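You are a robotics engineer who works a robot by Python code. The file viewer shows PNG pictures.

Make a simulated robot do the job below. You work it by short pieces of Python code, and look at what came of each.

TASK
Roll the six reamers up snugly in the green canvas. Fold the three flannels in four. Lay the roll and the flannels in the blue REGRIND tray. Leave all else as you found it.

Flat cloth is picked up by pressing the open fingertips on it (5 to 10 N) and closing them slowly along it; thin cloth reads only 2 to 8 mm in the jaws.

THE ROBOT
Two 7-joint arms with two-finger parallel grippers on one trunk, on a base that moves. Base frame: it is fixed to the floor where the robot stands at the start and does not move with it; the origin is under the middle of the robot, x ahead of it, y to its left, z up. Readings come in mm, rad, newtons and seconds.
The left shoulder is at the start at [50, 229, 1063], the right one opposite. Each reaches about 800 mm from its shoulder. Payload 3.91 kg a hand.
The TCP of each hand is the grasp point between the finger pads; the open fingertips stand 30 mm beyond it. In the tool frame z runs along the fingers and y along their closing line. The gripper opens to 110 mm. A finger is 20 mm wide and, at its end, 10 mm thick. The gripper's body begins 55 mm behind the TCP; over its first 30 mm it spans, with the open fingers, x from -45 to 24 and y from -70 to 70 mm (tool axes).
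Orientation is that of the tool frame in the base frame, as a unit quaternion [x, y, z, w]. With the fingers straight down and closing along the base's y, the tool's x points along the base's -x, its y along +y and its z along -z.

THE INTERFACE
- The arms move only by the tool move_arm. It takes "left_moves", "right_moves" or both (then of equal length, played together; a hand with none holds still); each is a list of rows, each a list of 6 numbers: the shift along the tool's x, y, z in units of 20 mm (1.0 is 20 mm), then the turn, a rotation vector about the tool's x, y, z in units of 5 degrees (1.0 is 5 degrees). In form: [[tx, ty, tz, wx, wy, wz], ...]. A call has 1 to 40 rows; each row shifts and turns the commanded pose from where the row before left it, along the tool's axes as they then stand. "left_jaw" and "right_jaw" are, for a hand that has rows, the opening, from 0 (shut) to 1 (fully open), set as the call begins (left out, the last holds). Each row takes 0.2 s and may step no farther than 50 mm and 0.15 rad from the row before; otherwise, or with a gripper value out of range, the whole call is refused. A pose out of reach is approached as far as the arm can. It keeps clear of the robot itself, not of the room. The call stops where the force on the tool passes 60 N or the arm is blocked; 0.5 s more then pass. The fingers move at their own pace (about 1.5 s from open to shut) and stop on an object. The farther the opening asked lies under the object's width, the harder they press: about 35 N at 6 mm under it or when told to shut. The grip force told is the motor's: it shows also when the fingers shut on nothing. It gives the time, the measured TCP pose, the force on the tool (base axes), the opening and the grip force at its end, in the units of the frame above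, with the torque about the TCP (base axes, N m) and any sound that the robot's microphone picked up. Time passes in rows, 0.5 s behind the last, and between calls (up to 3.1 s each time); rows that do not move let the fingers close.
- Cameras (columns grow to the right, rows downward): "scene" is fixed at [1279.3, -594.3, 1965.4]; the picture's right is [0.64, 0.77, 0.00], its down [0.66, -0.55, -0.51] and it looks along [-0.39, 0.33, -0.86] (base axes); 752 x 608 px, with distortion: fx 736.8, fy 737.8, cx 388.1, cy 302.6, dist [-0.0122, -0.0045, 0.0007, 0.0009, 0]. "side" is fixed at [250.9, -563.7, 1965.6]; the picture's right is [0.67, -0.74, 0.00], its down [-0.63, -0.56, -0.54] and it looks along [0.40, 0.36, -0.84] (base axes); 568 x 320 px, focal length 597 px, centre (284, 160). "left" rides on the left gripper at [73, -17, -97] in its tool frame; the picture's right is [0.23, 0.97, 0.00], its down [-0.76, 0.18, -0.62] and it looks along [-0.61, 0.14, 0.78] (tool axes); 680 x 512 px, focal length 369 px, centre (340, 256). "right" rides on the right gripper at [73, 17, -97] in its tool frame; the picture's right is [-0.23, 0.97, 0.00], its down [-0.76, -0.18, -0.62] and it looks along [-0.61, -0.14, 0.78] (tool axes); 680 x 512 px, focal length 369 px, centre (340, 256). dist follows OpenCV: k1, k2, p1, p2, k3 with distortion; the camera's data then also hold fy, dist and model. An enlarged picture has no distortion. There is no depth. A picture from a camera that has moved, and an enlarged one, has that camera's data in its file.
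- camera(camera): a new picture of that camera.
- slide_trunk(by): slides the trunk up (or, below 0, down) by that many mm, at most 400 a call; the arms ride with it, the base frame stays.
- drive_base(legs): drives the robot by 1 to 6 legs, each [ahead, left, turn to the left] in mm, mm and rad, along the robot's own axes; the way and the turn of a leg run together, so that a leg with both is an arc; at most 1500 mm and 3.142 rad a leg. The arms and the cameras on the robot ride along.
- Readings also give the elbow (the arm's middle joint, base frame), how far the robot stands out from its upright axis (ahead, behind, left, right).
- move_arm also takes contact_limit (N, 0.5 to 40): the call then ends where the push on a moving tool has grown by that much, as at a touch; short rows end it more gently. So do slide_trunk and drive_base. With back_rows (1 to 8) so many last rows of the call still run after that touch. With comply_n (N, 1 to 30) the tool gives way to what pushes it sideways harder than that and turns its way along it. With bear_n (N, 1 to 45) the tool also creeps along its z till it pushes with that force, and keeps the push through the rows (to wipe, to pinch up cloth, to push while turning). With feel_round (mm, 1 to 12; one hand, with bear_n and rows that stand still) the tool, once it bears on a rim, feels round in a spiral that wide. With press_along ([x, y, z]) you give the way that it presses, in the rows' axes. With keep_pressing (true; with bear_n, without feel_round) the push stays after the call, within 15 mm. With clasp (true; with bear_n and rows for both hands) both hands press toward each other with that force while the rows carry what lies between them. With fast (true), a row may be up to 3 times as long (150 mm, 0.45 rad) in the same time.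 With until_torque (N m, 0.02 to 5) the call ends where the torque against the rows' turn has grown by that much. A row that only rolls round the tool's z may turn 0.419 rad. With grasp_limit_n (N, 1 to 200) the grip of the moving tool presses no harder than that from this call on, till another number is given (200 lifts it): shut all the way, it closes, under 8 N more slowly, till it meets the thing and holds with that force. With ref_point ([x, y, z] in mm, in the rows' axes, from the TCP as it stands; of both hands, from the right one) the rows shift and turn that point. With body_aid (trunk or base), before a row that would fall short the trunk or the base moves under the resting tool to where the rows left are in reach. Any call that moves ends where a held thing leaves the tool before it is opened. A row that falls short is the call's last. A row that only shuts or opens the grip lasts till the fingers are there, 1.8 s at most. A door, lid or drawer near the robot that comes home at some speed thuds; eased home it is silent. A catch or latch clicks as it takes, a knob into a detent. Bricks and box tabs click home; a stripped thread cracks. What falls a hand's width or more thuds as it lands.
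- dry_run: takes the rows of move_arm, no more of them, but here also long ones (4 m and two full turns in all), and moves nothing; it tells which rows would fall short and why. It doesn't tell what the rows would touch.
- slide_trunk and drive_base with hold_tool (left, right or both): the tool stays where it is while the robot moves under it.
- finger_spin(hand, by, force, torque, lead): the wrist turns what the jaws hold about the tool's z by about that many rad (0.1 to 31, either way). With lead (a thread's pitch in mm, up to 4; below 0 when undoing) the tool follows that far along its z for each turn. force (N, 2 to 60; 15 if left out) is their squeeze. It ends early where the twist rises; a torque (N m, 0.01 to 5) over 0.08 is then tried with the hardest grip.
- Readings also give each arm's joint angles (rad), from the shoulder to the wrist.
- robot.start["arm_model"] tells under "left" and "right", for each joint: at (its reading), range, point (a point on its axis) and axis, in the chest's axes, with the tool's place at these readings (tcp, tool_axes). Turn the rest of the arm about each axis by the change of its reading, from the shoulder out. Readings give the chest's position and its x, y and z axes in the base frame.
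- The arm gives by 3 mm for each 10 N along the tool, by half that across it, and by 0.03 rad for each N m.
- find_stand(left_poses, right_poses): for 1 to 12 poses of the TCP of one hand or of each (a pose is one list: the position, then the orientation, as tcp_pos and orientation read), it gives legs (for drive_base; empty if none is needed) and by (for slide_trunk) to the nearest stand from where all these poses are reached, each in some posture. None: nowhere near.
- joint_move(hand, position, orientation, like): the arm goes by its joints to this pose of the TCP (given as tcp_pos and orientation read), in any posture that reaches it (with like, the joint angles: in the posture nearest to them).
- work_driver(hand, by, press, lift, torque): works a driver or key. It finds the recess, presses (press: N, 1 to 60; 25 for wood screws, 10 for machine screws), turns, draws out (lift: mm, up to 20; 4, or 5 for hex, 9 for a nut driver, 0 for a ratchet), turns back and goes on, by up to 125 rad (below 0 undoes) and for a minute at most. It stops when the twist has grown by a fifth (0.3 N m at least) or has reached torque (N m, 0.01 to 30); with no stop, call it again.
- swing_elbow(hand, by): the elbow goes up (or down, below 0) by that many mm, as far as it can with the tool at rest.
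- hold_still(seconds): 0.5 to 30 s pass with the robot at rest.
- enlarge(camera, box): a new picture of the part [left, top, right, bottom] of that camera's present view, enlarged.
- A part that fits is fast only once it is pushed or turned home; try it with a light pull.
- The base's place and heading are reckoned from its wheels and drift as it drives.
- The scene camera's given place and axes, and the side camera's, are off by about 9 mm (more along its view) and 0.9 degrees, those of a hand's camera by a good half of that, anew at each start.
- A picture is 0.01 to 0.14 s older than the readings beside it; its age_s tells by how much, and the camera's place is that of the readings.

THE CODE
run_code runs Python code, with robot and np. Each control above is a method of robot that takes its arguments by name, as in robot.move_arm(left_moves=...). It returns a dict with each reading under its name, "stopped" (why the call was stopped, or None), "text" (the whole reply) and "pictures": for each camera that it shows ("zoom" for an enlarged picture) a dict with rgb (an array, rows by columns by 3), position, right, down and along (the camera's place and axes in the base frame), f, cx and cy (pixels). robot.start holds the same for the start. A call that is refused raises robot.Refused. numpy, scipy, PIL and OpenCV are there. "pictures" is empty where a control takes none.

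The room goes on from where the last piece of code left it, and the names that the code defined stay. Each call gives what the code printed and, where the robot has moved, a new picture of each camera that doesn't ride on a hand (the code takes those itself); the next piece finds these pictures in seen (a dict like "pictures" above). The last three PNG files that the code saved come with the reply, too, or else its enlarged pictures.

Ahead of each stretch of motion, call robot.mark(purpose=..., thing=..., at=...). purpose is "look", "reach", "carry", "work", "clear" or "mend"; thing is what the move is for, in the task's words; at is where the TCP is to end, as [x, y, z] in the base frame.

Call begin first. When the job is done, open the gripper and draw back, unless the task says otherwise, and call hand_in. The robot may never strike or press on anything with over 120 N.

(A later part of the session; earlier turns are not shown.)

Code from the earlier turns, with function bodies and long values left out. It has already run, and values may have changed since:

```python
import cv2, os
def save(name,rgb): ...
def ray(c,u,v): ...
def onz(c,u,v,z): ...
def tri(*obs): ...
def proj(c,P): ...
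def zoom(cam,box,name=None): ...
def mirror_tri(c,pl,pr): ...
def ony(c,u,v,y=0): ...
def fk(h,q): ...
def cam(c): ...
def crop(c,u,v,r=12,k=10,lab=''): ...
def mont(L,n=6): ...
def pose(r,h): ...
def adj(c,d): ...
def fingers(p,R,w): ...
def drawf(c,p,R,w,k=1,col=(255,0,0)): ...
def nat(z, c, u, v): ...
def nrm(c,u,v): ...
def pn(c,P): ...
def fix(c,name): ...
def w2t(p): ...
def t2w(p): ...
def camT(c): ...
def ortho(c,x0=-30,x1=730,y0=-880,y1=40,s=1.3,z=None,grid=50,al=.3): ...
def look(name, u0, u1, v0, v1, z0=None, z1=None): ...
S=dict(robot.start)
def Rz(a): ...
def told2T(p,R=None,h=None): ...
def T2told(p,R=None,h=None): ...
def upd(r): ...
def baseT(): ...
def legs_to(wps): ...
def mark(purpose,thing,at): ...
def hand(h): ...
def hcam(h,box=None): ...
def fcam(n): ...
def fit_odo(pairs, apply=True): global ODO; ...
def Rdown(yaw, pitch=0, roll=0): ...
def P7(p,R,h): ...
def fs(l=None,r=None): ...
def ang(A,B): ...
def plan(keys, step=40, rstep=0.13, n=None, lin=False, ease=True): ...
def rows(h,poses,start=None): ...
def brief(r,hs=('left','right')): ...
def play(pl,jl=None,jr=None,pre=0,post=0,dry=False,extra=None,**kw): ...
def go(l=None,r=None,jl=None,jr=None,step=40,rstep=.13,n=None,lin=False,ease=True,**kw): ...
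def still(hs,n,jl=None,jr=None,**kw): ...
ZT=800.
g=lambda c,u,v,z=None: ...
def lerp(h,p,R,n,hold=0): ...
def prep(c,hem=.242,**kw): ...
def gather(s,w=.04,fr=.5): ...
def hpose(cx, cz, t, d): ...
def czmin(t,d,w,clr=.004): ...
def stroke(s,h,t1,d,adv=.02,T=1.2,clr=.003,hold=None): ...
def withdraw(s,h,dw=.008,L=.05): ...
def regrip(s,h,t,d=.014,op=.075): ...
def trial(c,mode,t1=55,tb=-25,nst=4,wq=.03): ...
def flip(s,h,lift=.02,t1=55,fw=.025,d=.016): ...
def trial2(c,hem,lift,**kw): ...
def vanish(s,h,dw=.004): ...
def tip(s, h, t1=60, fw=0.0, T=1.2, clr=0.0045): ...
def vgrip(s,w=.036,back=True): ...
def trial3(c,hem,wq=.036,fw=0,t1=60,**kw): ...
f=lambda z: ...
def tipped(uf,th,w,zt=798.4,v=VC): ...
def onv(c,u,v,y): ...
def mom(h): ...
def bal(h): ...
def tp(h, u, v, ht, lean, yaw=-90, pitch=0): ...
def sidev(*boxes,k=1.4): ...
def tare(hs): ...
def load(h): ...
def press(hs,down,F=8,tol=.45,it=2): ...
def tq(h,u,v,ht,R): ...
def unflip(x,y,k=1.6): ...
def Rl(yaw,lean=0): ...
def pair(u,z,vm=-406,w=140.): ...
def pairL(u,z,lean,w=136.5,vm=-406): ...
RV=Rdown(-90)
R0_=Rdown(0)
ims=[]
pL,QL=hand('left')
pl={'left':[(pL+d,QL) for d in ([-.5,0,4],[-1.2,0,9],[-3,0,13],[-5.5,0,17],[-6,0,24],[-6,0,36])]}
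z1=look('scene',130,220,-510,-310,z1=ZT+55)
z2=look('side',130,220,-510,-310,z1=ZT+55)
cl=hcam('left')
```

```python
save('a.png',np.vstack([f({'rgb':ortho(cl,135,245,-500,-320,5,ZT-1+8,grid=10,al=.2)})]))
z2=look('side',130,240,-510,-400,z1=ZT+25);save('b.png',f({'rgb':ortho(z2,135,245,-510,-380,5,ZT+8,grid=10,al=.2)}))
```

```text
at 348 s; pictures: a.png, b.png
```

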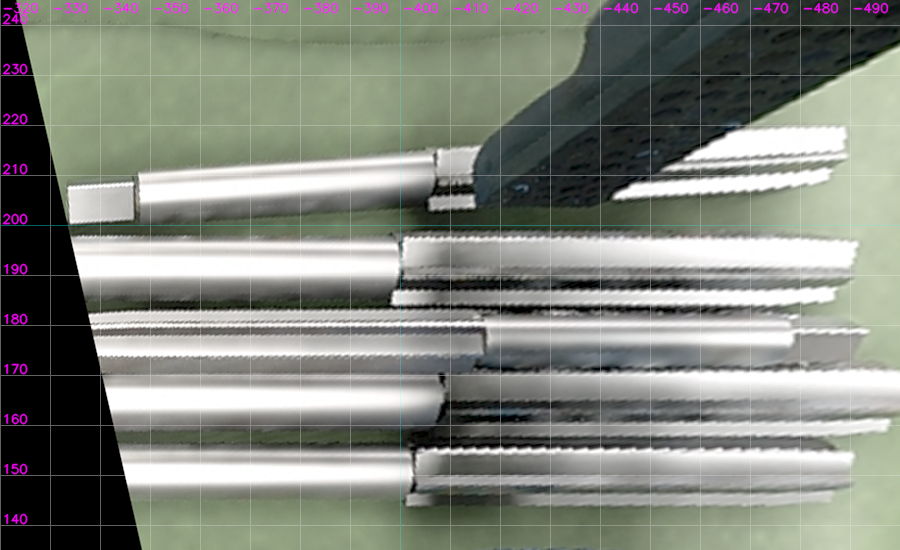

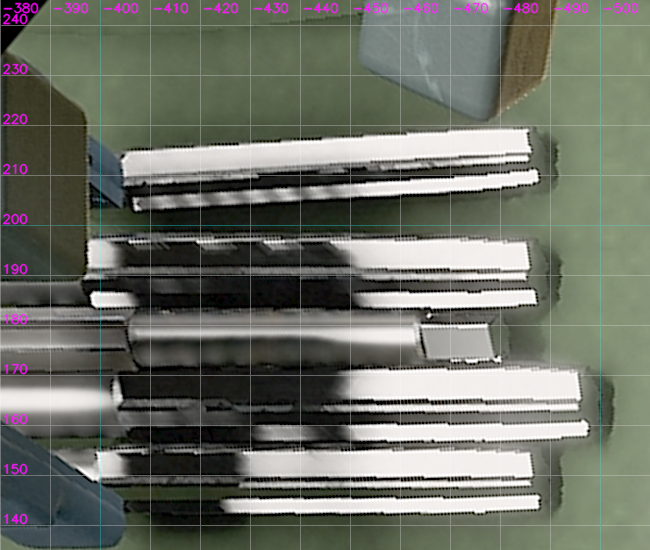

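```python
R7=Rdown(-87)
K=[tq('left',205,-419,34,R7),tq('left',215.5,-420,20,R7),tq('left',216,-420,12.5,R7),tq('left',219.5,-420,7.5,R7),tq('left',220.5,-420,4,R7)]
mark('reach','reamer',K[-1][0])
go(l=K,step=[18,12,7,5,4],jl=19)
a1=f(hcam('left'));print(S['left_wrist_force'])
if abs(S['left_wrist_force'][2])<4:
    still(['left'],1,jl=0)
save('a.png',np.vstack([a1,f(hcam('left'))]))
```

```text
left [ 220.9 -418.9  832.6] z [0.0, 0.0, -1.0] F [0.6 0.2 0.3] w 18.9 g 0.0
t 350.7 ["left joints allow a turn about the tool's z of: [2.618, -3.665]", 'stops so far: 1']
[0.6, 0.1, 0.3]
left [ 220.9 -418.8  832.7] z [0.0, 0.0, -1.0] F [ 0.4 -0.1  0.4] w 12.3 g 34.6
t 351.6 ["left joints allow a turn about the tool's z of: [2.618, -3.665]", 'stops so far: 1']
at 352 s; pictures: scene, side, a.png
```

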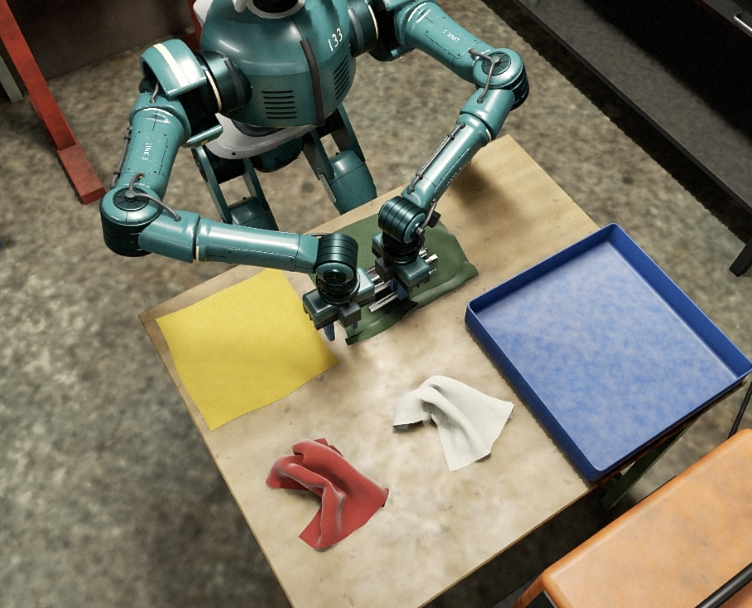

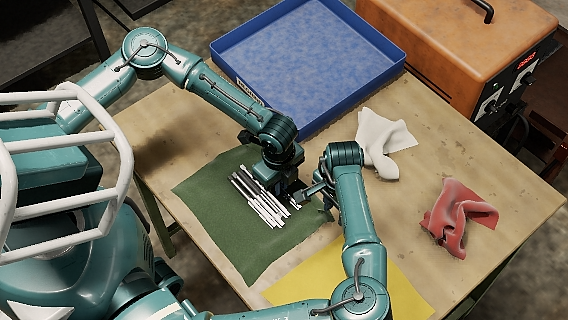

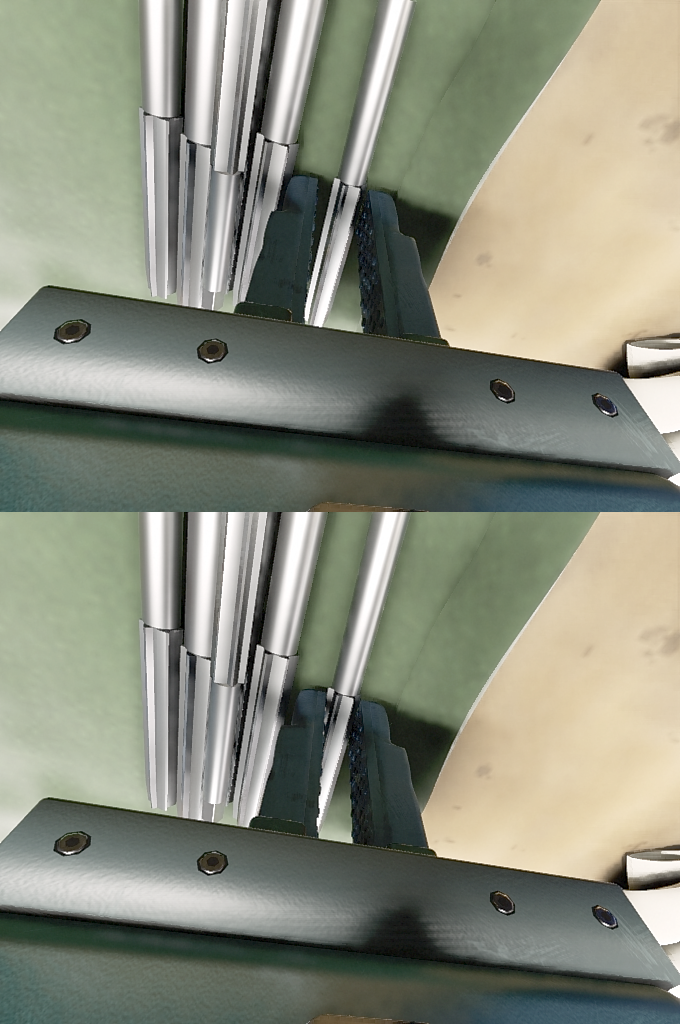

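```python
K=[tq('left',220,-419,26,R7),tq('left',195,-418,37,Rdown(-89)),tq('left',160,-417,33,RV),tq('left',156.3,-417,25,RV)]
mark('carry','reamer',tq('left',156.3,-417,18,RV)[0])
go(l=K,step=[16,22,22,8])
go(l=[tq('left',156.3,-417,13,RV)],step=3,contact_limit=1.2,ease=False)
cl=hcam('left');save('a.png',f(cl))
z1=look('scene',140,200,-360,-310,z1=ZT+35);z2=look('side',140,200,-505,-460,z1=ZT+35)
save('b.png',np.vstack([f(z1),cv2.resize(f(z2),(752,424))]))
```

```text
left [ 156.6 -418.2  854. ] z [-0.0, 0.0, -1.0] F [ 0.3  0.  -0.8] w 12.3 g 35.2
t 353.5 ["left joints allow a turn about the tool's z of: [2.793, -3.665]", 'stops so far: 1']
left [ 155.6 -417.7  845.5] z [0.0, 0.0, -1.0] F [0.3 0.  0.6] w 12.3 g 35.0
t 355.1 ["left joints allow a turn about the tool's z of: [2.793, -3.665]", 'stops so far: 1', "stopped in row 5 (left hand): the force on the tool changed by as much as was asked; the commanded pose now lies on the row's line, as far along as the tool got"]
at 355 s; pictures: scene, side, a.png, b.png
```

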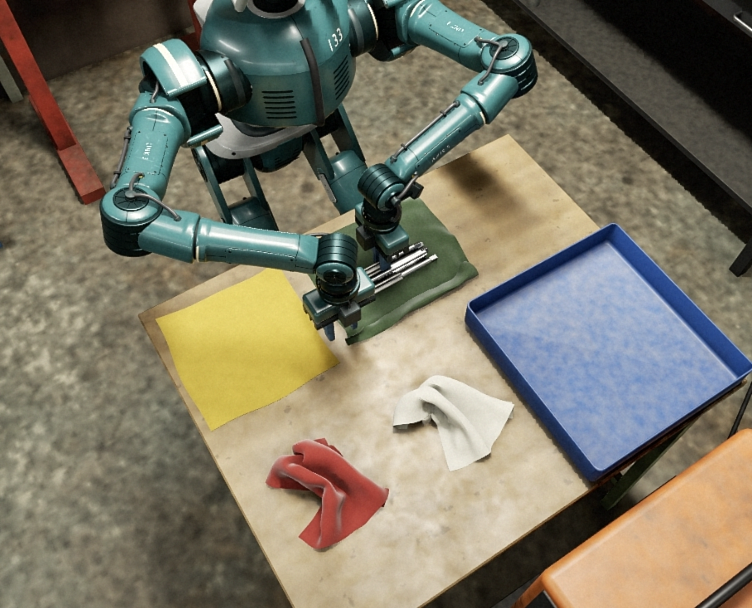

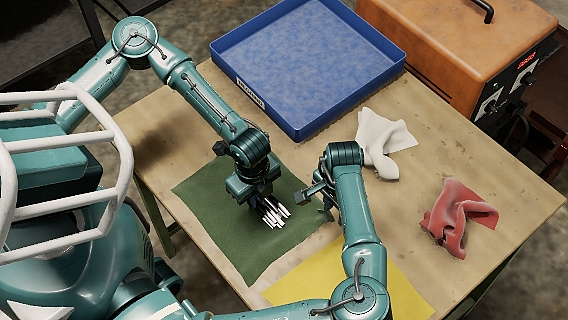

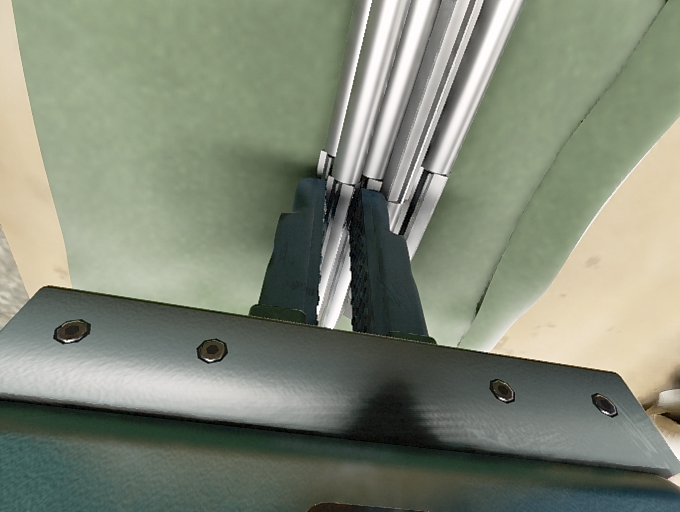

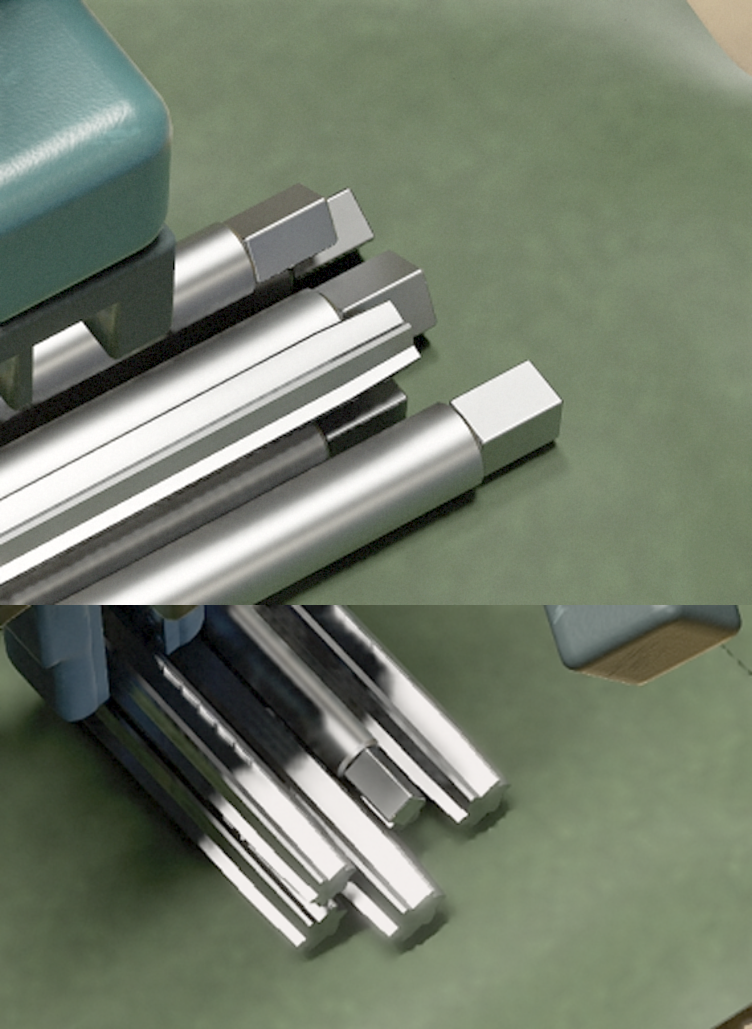

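```python
pL,QL=hand('left')
play({'left':[(pL+[0,0,.6],QL),(pL+[-.5,0,1.5],QL),(pL+[-.5,0,10],QL)]},jl=17)
Kl=[tq('left',165,-405,48,Rdown(-84)),tq('left',215,-315,56,Rdown(-30)),tq('left',240,-279,36,R0_)]
Kr=[tq('right',254,-566,47,R0_),tq('right',254,-560,44,R0_),tq('right',254,-552,36,R0_)]
mark('reach','green canvas',Kl[-1][0])
go(l=Kl,r=Kr,step=[20,40,26],rstep=.145,jl=36,jr=30)
cl=hcam('left');cr=hcam('right')
zl=hcam('left',[220,100,440,260]);zr=hcam('right',[240,90,460,250]);save('a.png',np.vstack([f(zl),f(zr)]))
z1=look('scene',130,290,-580,-240,z1=ZT+45);z2=look('side',130,290,-580,-240,z1=ZT+45)
save('b.png',np.vstack([f(z1),cv2.resize(f(z2),(752,424))]))
z3=look('scene',220,280,-310,-255,z1=ZT+20);z4=look('scene',235,280,-570,-510,z1=ZT+20)
save('c.png',np.vstack([f(z3),f(z4)]))
```

```text
left [ 155.4 -416.8  855.1] z [0.0, 0.0, -1.0] F [ 0.1 -0.1  0.1] w 17.4 g 0.0
t 356.8 ["left joints allow a turn about the tool's z of: [2.793, -3.665]", 'stops so far: 1']
left [ 240.6 -279.5  863.8] z [-0.01, -0.0, -1.0] F [ 0.4 -0.2  0.2] w 36.3 g 0.0
right [ 254.  -551.3  868.3] z [0.0, -0.01, -1.0] F [-0.3 -0.1  0.1] w 30.3 g 0.0
t 359.9 ["left joints allow a turn about the tool's z of: [4.014, -2.094]", "right joints allow a turn about the tool's z of: [5.411, -0.873]", 'stops so far: 1']
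at 360 s; pictures: scene, side, a.png, b.png, c.png
```

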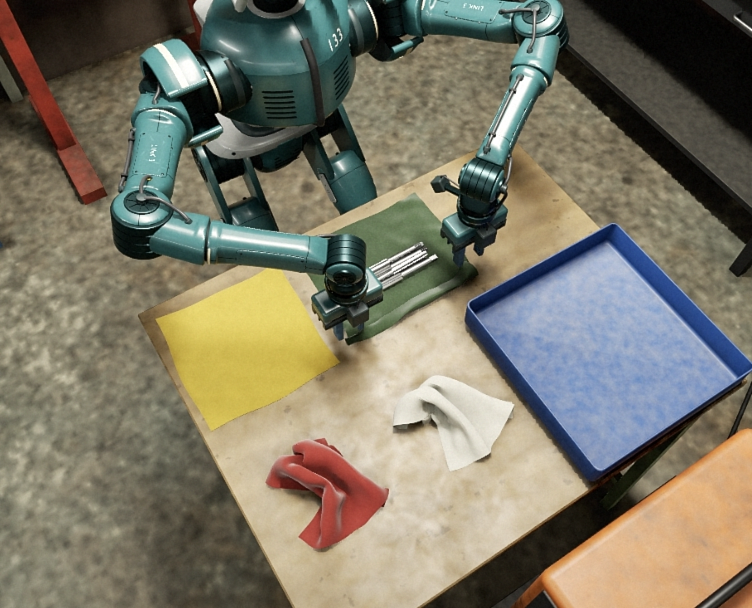

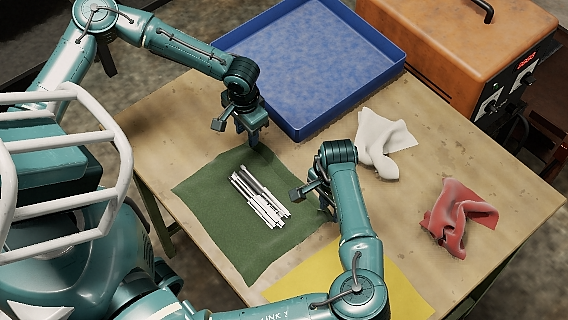

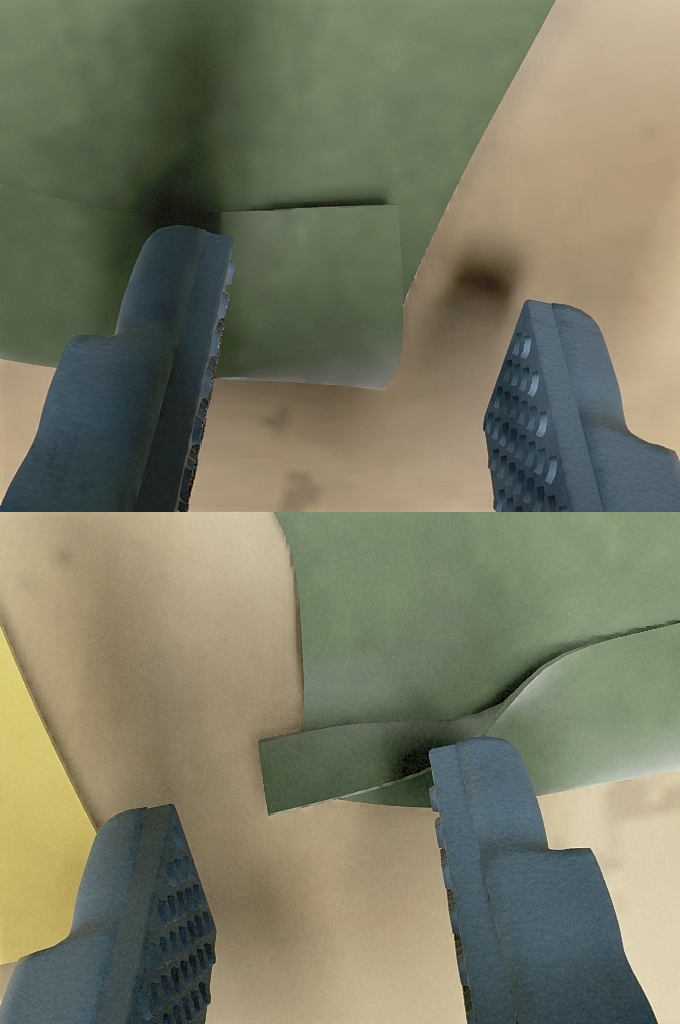

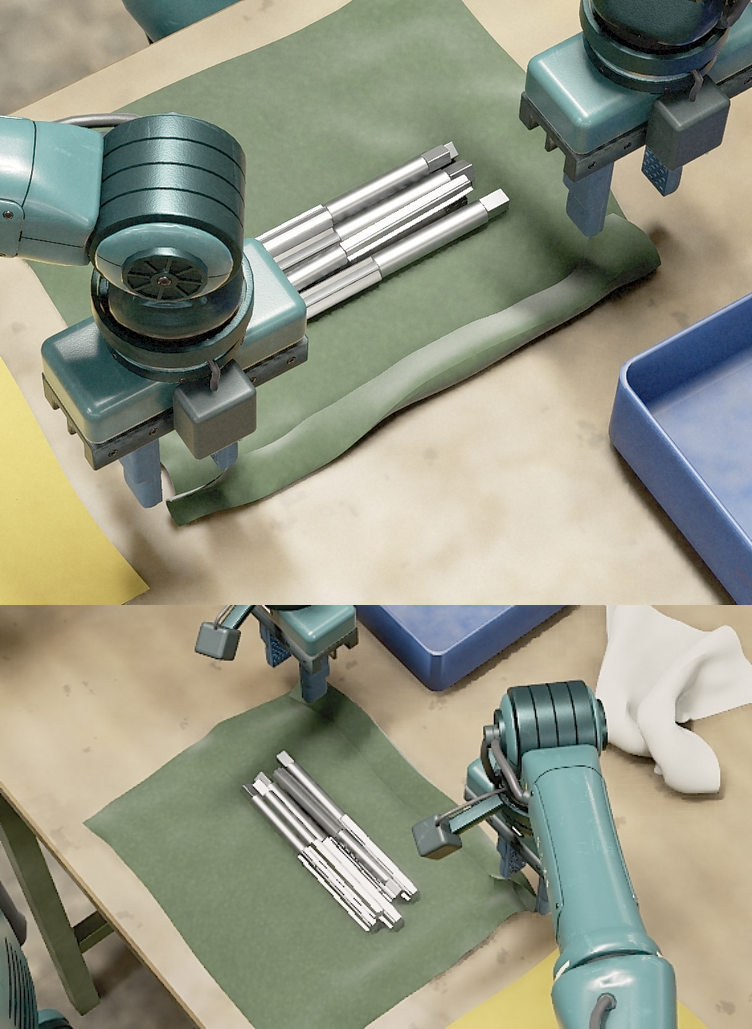

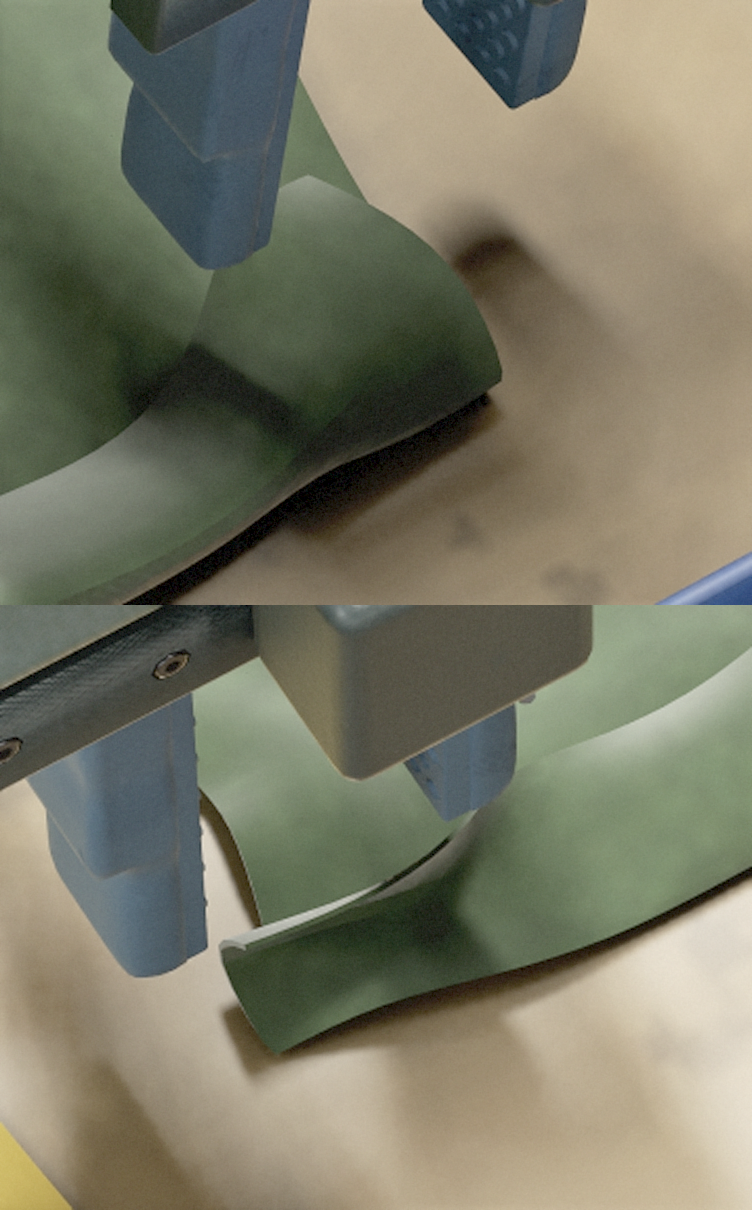

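```python
print('L tip',tri((zl,398,205),(z3,308,177)))
print('L fold',tri((zl,385,390),(z3,500,378)))
print('L edge',onz(zl,225,211,ZT+4),onz(zl,10,188,ZT+4))
print('R tip',tri((zr,268,303),(z4,245,343)))
print('R bend',tri((zr,259,230),(z4,220,340)))
print('R edge',tri((zr,500,205),(z4,470,215)),onz(zr,560,140,ZT+7))
print('R fold',onz(z4,277,447,ZT+4))
```

```text
L tip (array([ 229.7, -278.6,  813.5]), [1.1, 1.1])
L fold (array([ 264.4, -272. ,  806.1]), [1.3, 1.3])
L edge [ 241.2 -300.9  804. ] [ 244.8 -332.   804. ]
R tip (array([ 257.1, -559.4,  820.8]), [0.1, 0.1])
R bend (array([ 250.5, -559.4,  811.2]), [0.0, 0.0])
R edge (array([ 253.1, -526. ,  813.9]), [0.4, 0.4]) [ 248.8 -515.9  807. ]
R fold [ 262.9 -559.3  804. ]
at 360 s; pictures: none, as the robot has not moved
```

```python
Kl=[tq('left',239,-282,26,R0_),tq('left',238,-283,4,R0_)]
Kr=[tq('right',254,-551,28,Rdown(-84)),tq('right',253.5,-550,5.5,Rdown(-84))]
mark('reach','green canvas',Kl[-1][0])
go(l=Kl,r=Kr,step=[20,11],rstep=.145,jl=35,jr=26)
a1=np.hstack([f(hcam('left',[220,100,440,260])),f(hcam('right',[240,90,460,250]))])
save('a.png',a1)
z3=look('scene',220,280,-310,-255,z1=ZT+20);z4=look('scene',235,280,-570,-510,z1=ZT+20)
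save('c.png',np.hstack([f(z3),f(z4)]))
```

```text
left [ 238.7 -283.5  832.8] z [0.0, -0.0, -1.0] F [0.3 0.3 0.2] w 36.3 g 0.0
right [ 253.9 -550.4  837.8] z [-0.0, 0.01, -1.0] F [-0.2 -0.2  0.2] w 26.4 g 0.0
t 363.1 ["left joints allow a turn about the tool's z of: [4.014, -2.094]", "right joints allow a turn about the tool's z of: [3.84, -2.269]", 'stops so far: 1']
at 365 s; pictures: scene, side, a.png, c.png
```

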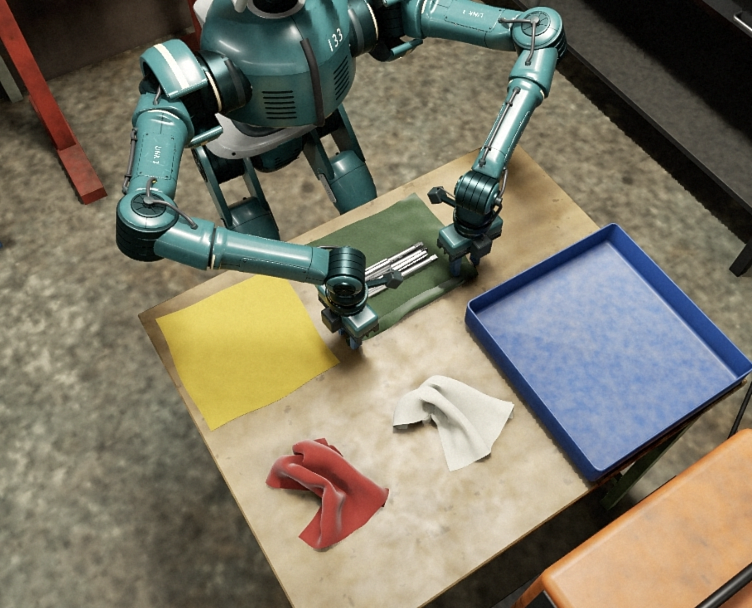

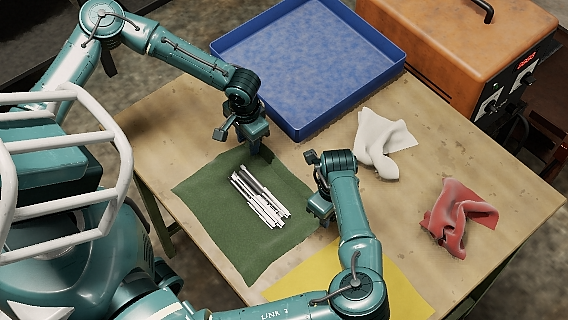

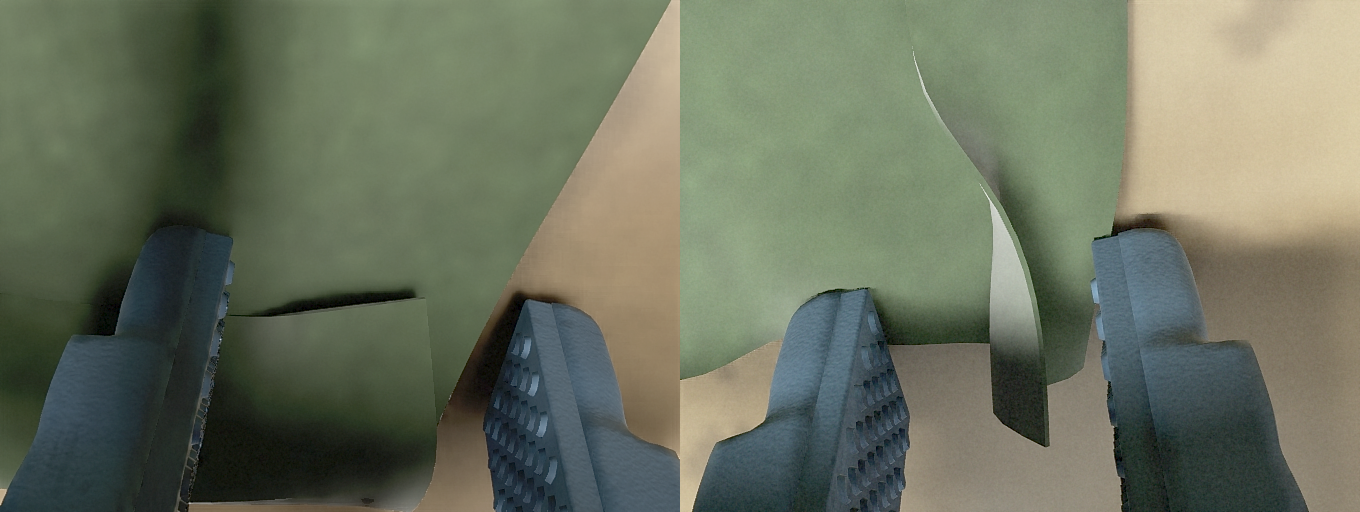

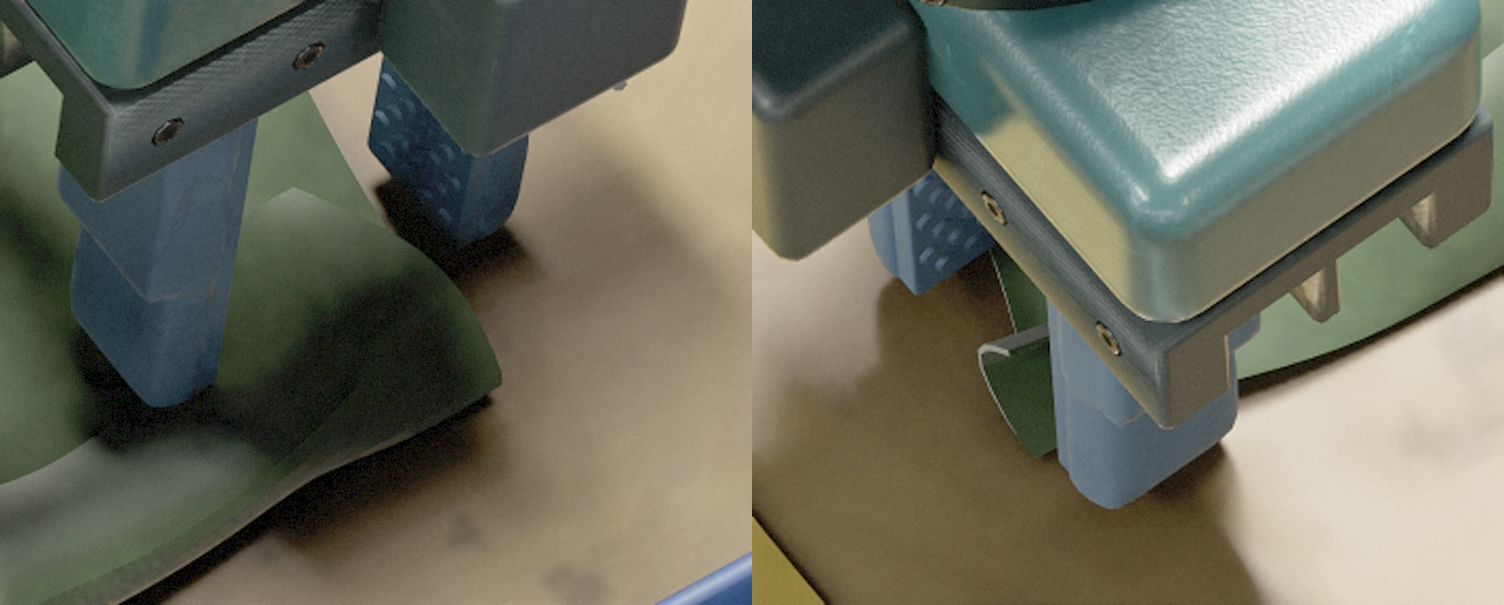

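```python
pL,QL=hand('left');pR,QR=hand('right')
play({'left':[(pL+[2,0,-1.8],QL)],'right':[(pR+[1,-2,0],QR)]})
pL,QL=hand('left');pR,QR=hand('right')
play({'left':lerp('left',pL+[0,-15,0],QL,2,hold=1),'right':lerp('right',pR,QR,2,hold=1)},jl=0,jr=0)
a1=np.hstack([f(hcam('left',[220,100,440,260])),f(hcam('right',[240,90,460,250]))])
save('a.png',a1)
z3=look('scene',220,280,-325,-265,z1=ZT+20);z4=look('scene',235,280,-570,-510,z1=ZT+20)
save('c.png',np.hstack([f(z3),f(z4)]))
```

```text
left [ 240.1 -282.9  831.1] z [-0.0, -0.0, -1.0] F [0.1 0.  0.1] w 36.3 g 0.1
right [ 255.1 -552.2  838.3] z [-0.0, 0.01, -1.0] F [ 0.2 -0.3  0.3] w 26.4 g 0.1
t 367.5 ["left joints allow a turn about the tool's z of: [4.014, -2.094]", "right joints allow a turn about the tool's z of: [3.84, -2.269]", 'stops so far: 1']
left [ 240.3 -298.2  831.6] z [-0.0, -0.0, -1.0] F [0.2 0.5 1.1] w 2.4 g 35.0
right [ 254.6 -553.   838.4] z [-0.0, 0.01, -1.0] F [-0.1 -0.   0.4] w 1.8 g 34.9
t 368.2 ["left joints allow a turn about the tool's z of: [4.014, -2.094]", "right joints allow a turn about the tool's z of: [3.84, -2.269]", 'stops so far: 1']
at 368 s; pictures: scene, side, a.png, c.png
```

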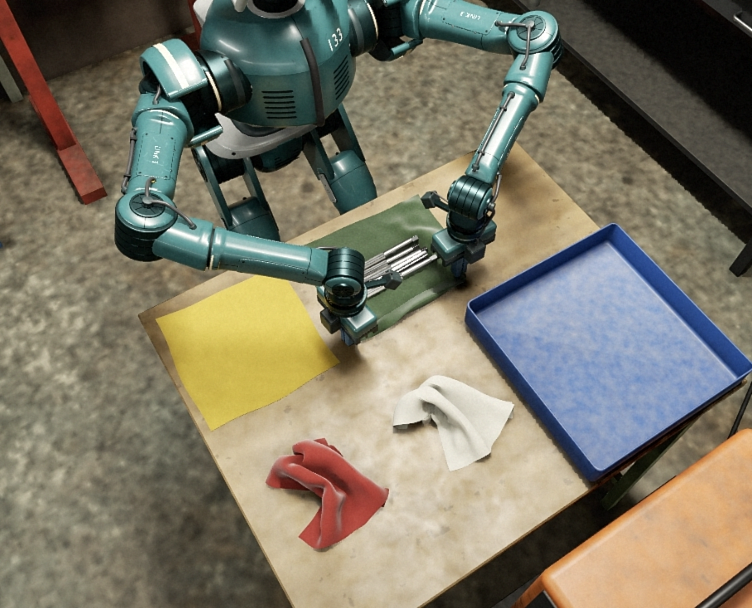

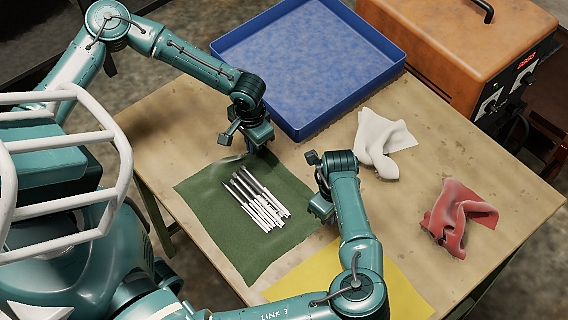

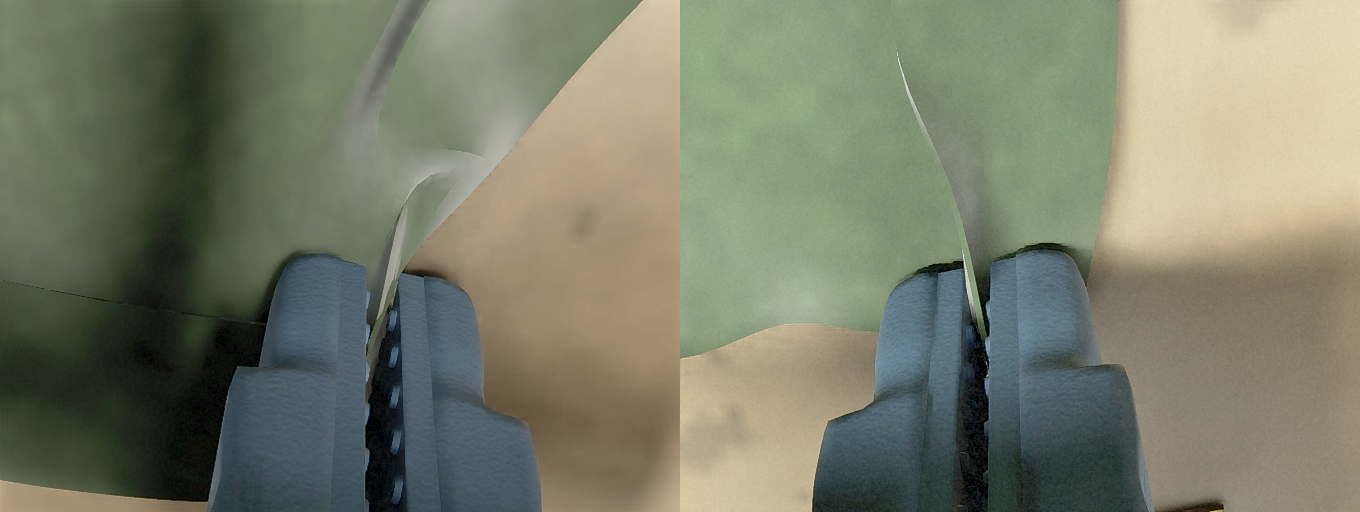

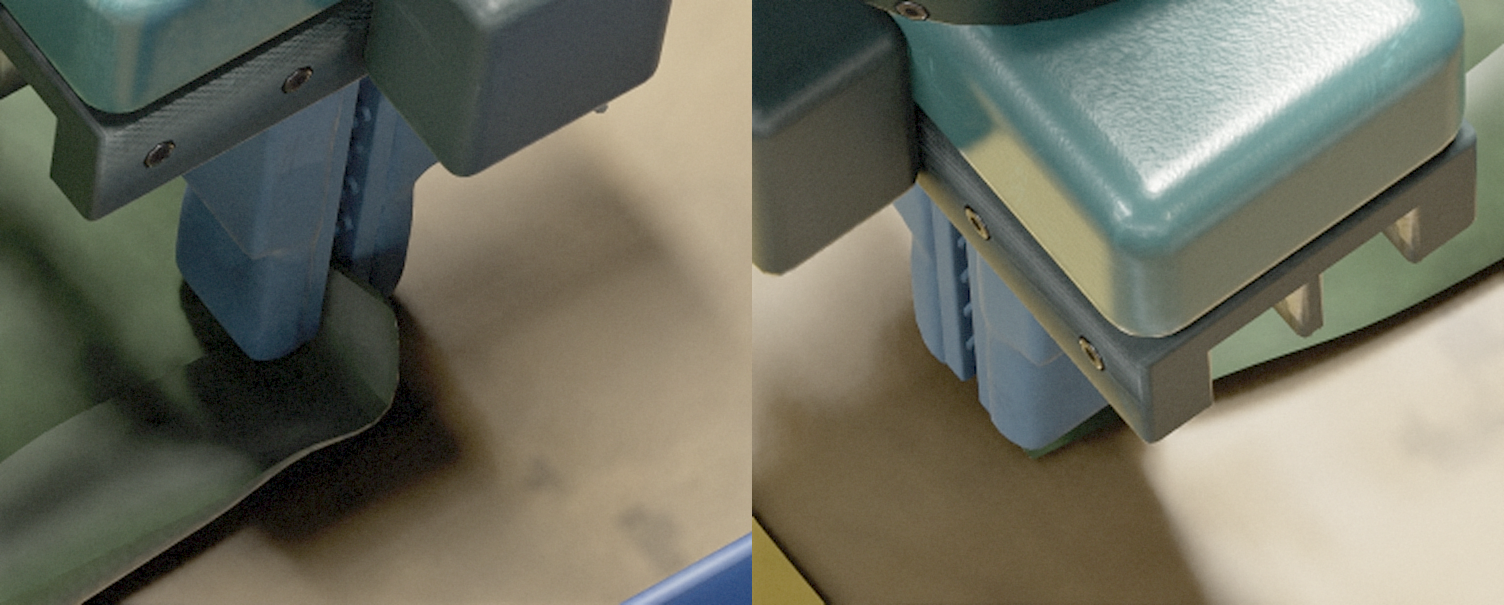

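```python
pL,QL=hand('left')
mark('mend','green canvas',pL+[0,8,26])
play({'left':[(pL+[0,3,.5],QL),(pL+[0,9,1.5],QL),(pL+[0,10,12],QL),(pL+[0,10,26],QL)]},jl=24)
zl=hcam('left',[220,100,440,260]);save('a.png',f(zl))
z3=look('scene',215,280,-325,-262,z1=ZT+20);z4=look('side',215,280,-325,-262,z1=ZT+20)
save('c.png',np.vstack([f(z3),cv2.resize(f(z4),(752,424))]))
z2=look('side',110,240,-510,-300,z1=ZT+25);save('b.png',f({'rgb':ortho(z2,110,240,-520,-290,4,ZT+8,grid=10,al=.15)}))
```

```text
left [ 239.9 -287.8  856.6] z [0.0, -0.0, -1.0] F [0.2 0.2 0.2] w 23.4 g 0.0
t 369.6 ["left joints allow a turn about the tool's z of: [4.014, -2.094]", 'stops so far: 1']
at 370 s; pictures: scene, side, a.png, c.png, b.png
```

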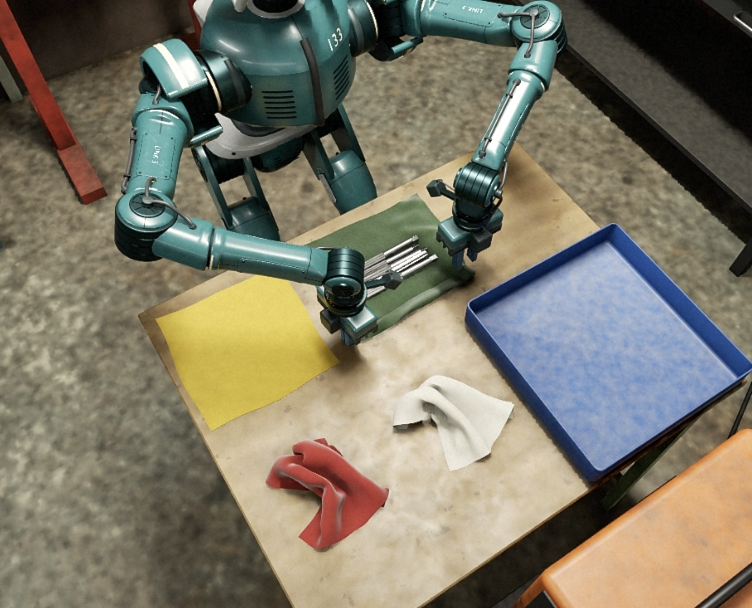

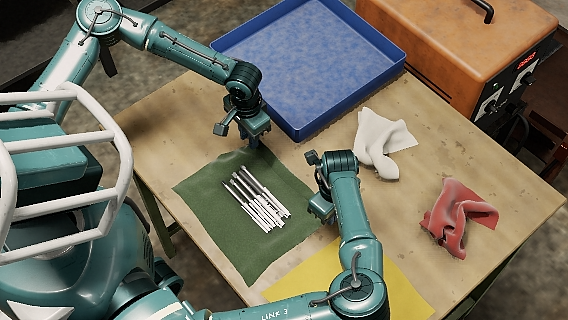

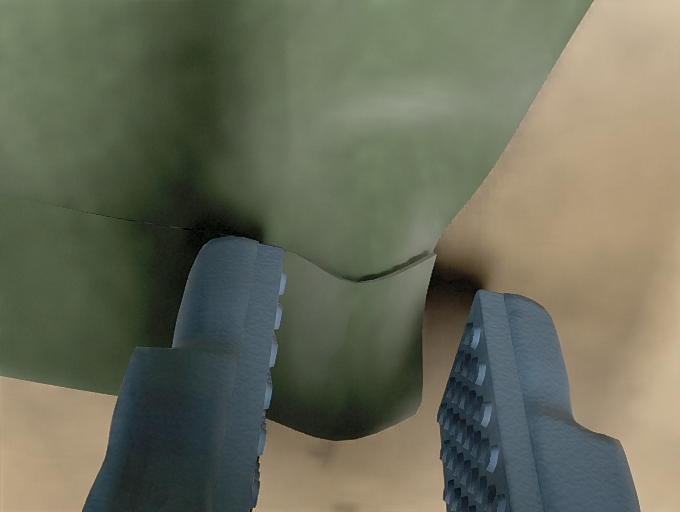

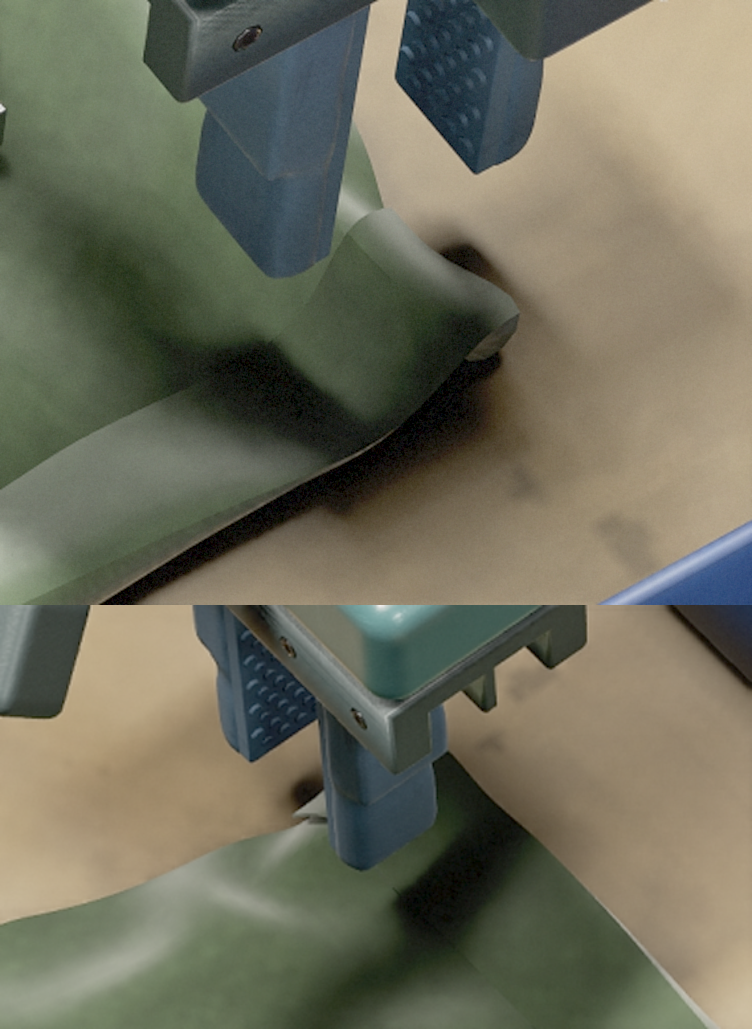

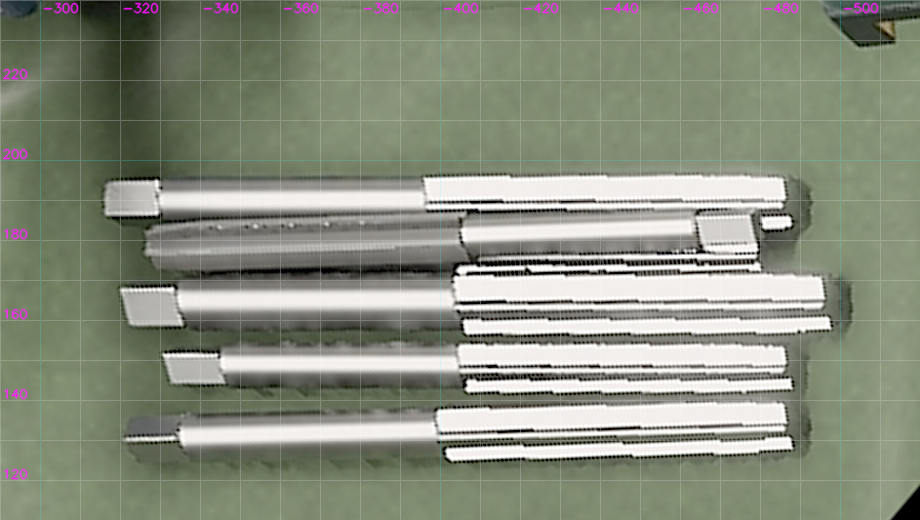

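```python
RV=Rdown(-90)
K=[tq('left',246,-300,26,Rdown(-60)),tq('left',248,-301,18,Rdown(-92)),(np.array([248,-301,829.9]),Rdown(-92))]
mark('mend','green canvas',K[-1][0])
go(l=K,step=[20,20,7],rstep=.145,jl=40)
zl=hcam('left',[200,100,460,290]);save('a.png',f(zl))
z3=look('scene',215,280,-335,-262,z1=ZT+20);z4=look('side',215,280,-335,-262,z1=ZT+20)
save('c.png',np.vstack([f(z3),cv2.resize(f(z4),(752,424))]))
```

```text
left [ 248.7 -301.4  830.1] z [0.0, 0.0, -1.0] F [0.2 0.2 0.2] w 40.5 g 0.1
t 373.2 ["left joints allow a turn about the tool's z of: [2.443, -3.665]", 'stops so far: 1']
at 373 s; pictures: scene, side, a.png, c.png
```

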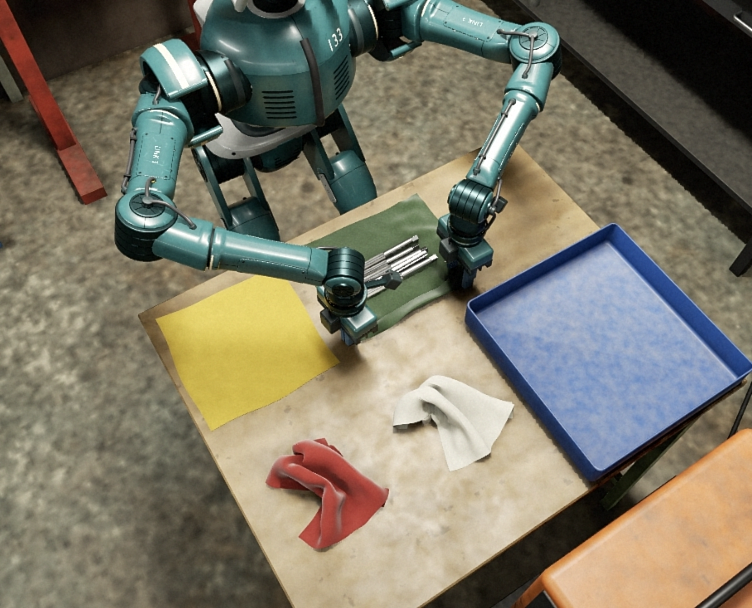

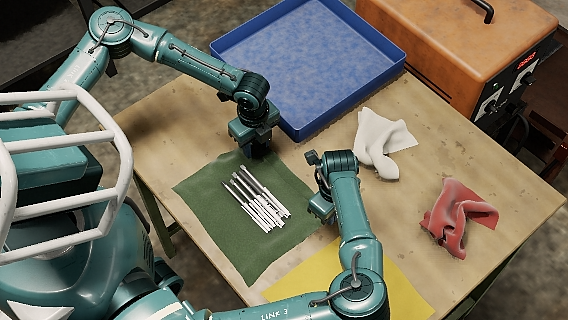

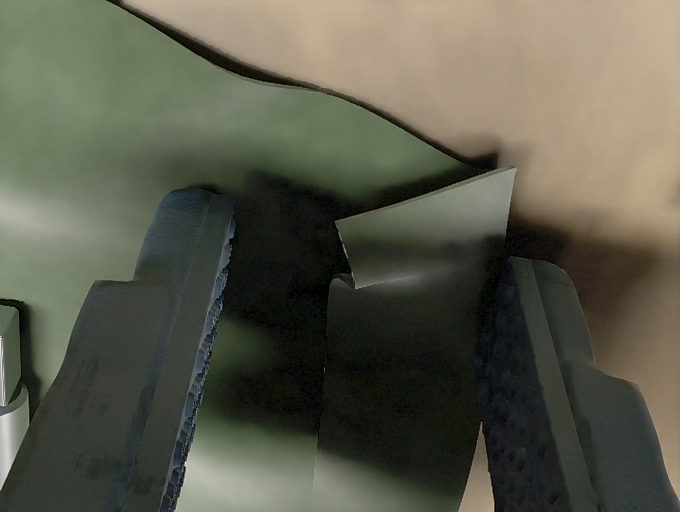

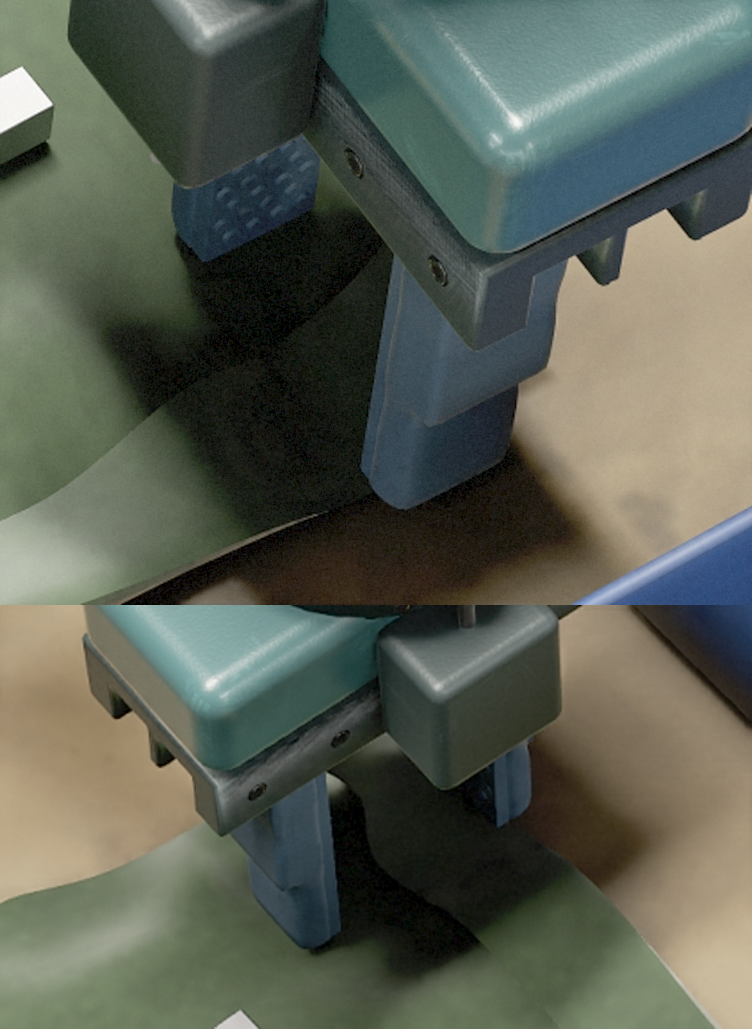

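```python
pL,QL=hand('left')
play({'left':[(pL+[5,2,0],QL),(pL+[11,3,0],QL),(pL+[17,3,0],QL),(pL+[17,3,0],QL)]},jl=0)
zl=hcam('left',[200,100,460,290]);save('a.png',f(zl))
z3=look('scene',225,290,-335,-262,z1=ZT+20);z4=look('side',225,290,-335,-262,z1=ZT+20)
save('c.png',np.vstack([f(z3),cv2.resize(f(z4),(752,424))]))
```

```text
left [ 265.6 -298.8  833.9] z [0.01, 0.0, -1.0] F [0.6 1.2 7.1] w 4.5 g 12.9
t 374.8 ["left joints allow a turn about the tool's z of: [2.269, -3.84]", 'stops so far: 1']
at 375 s; pictures: scene, side, a.png, c.png
```

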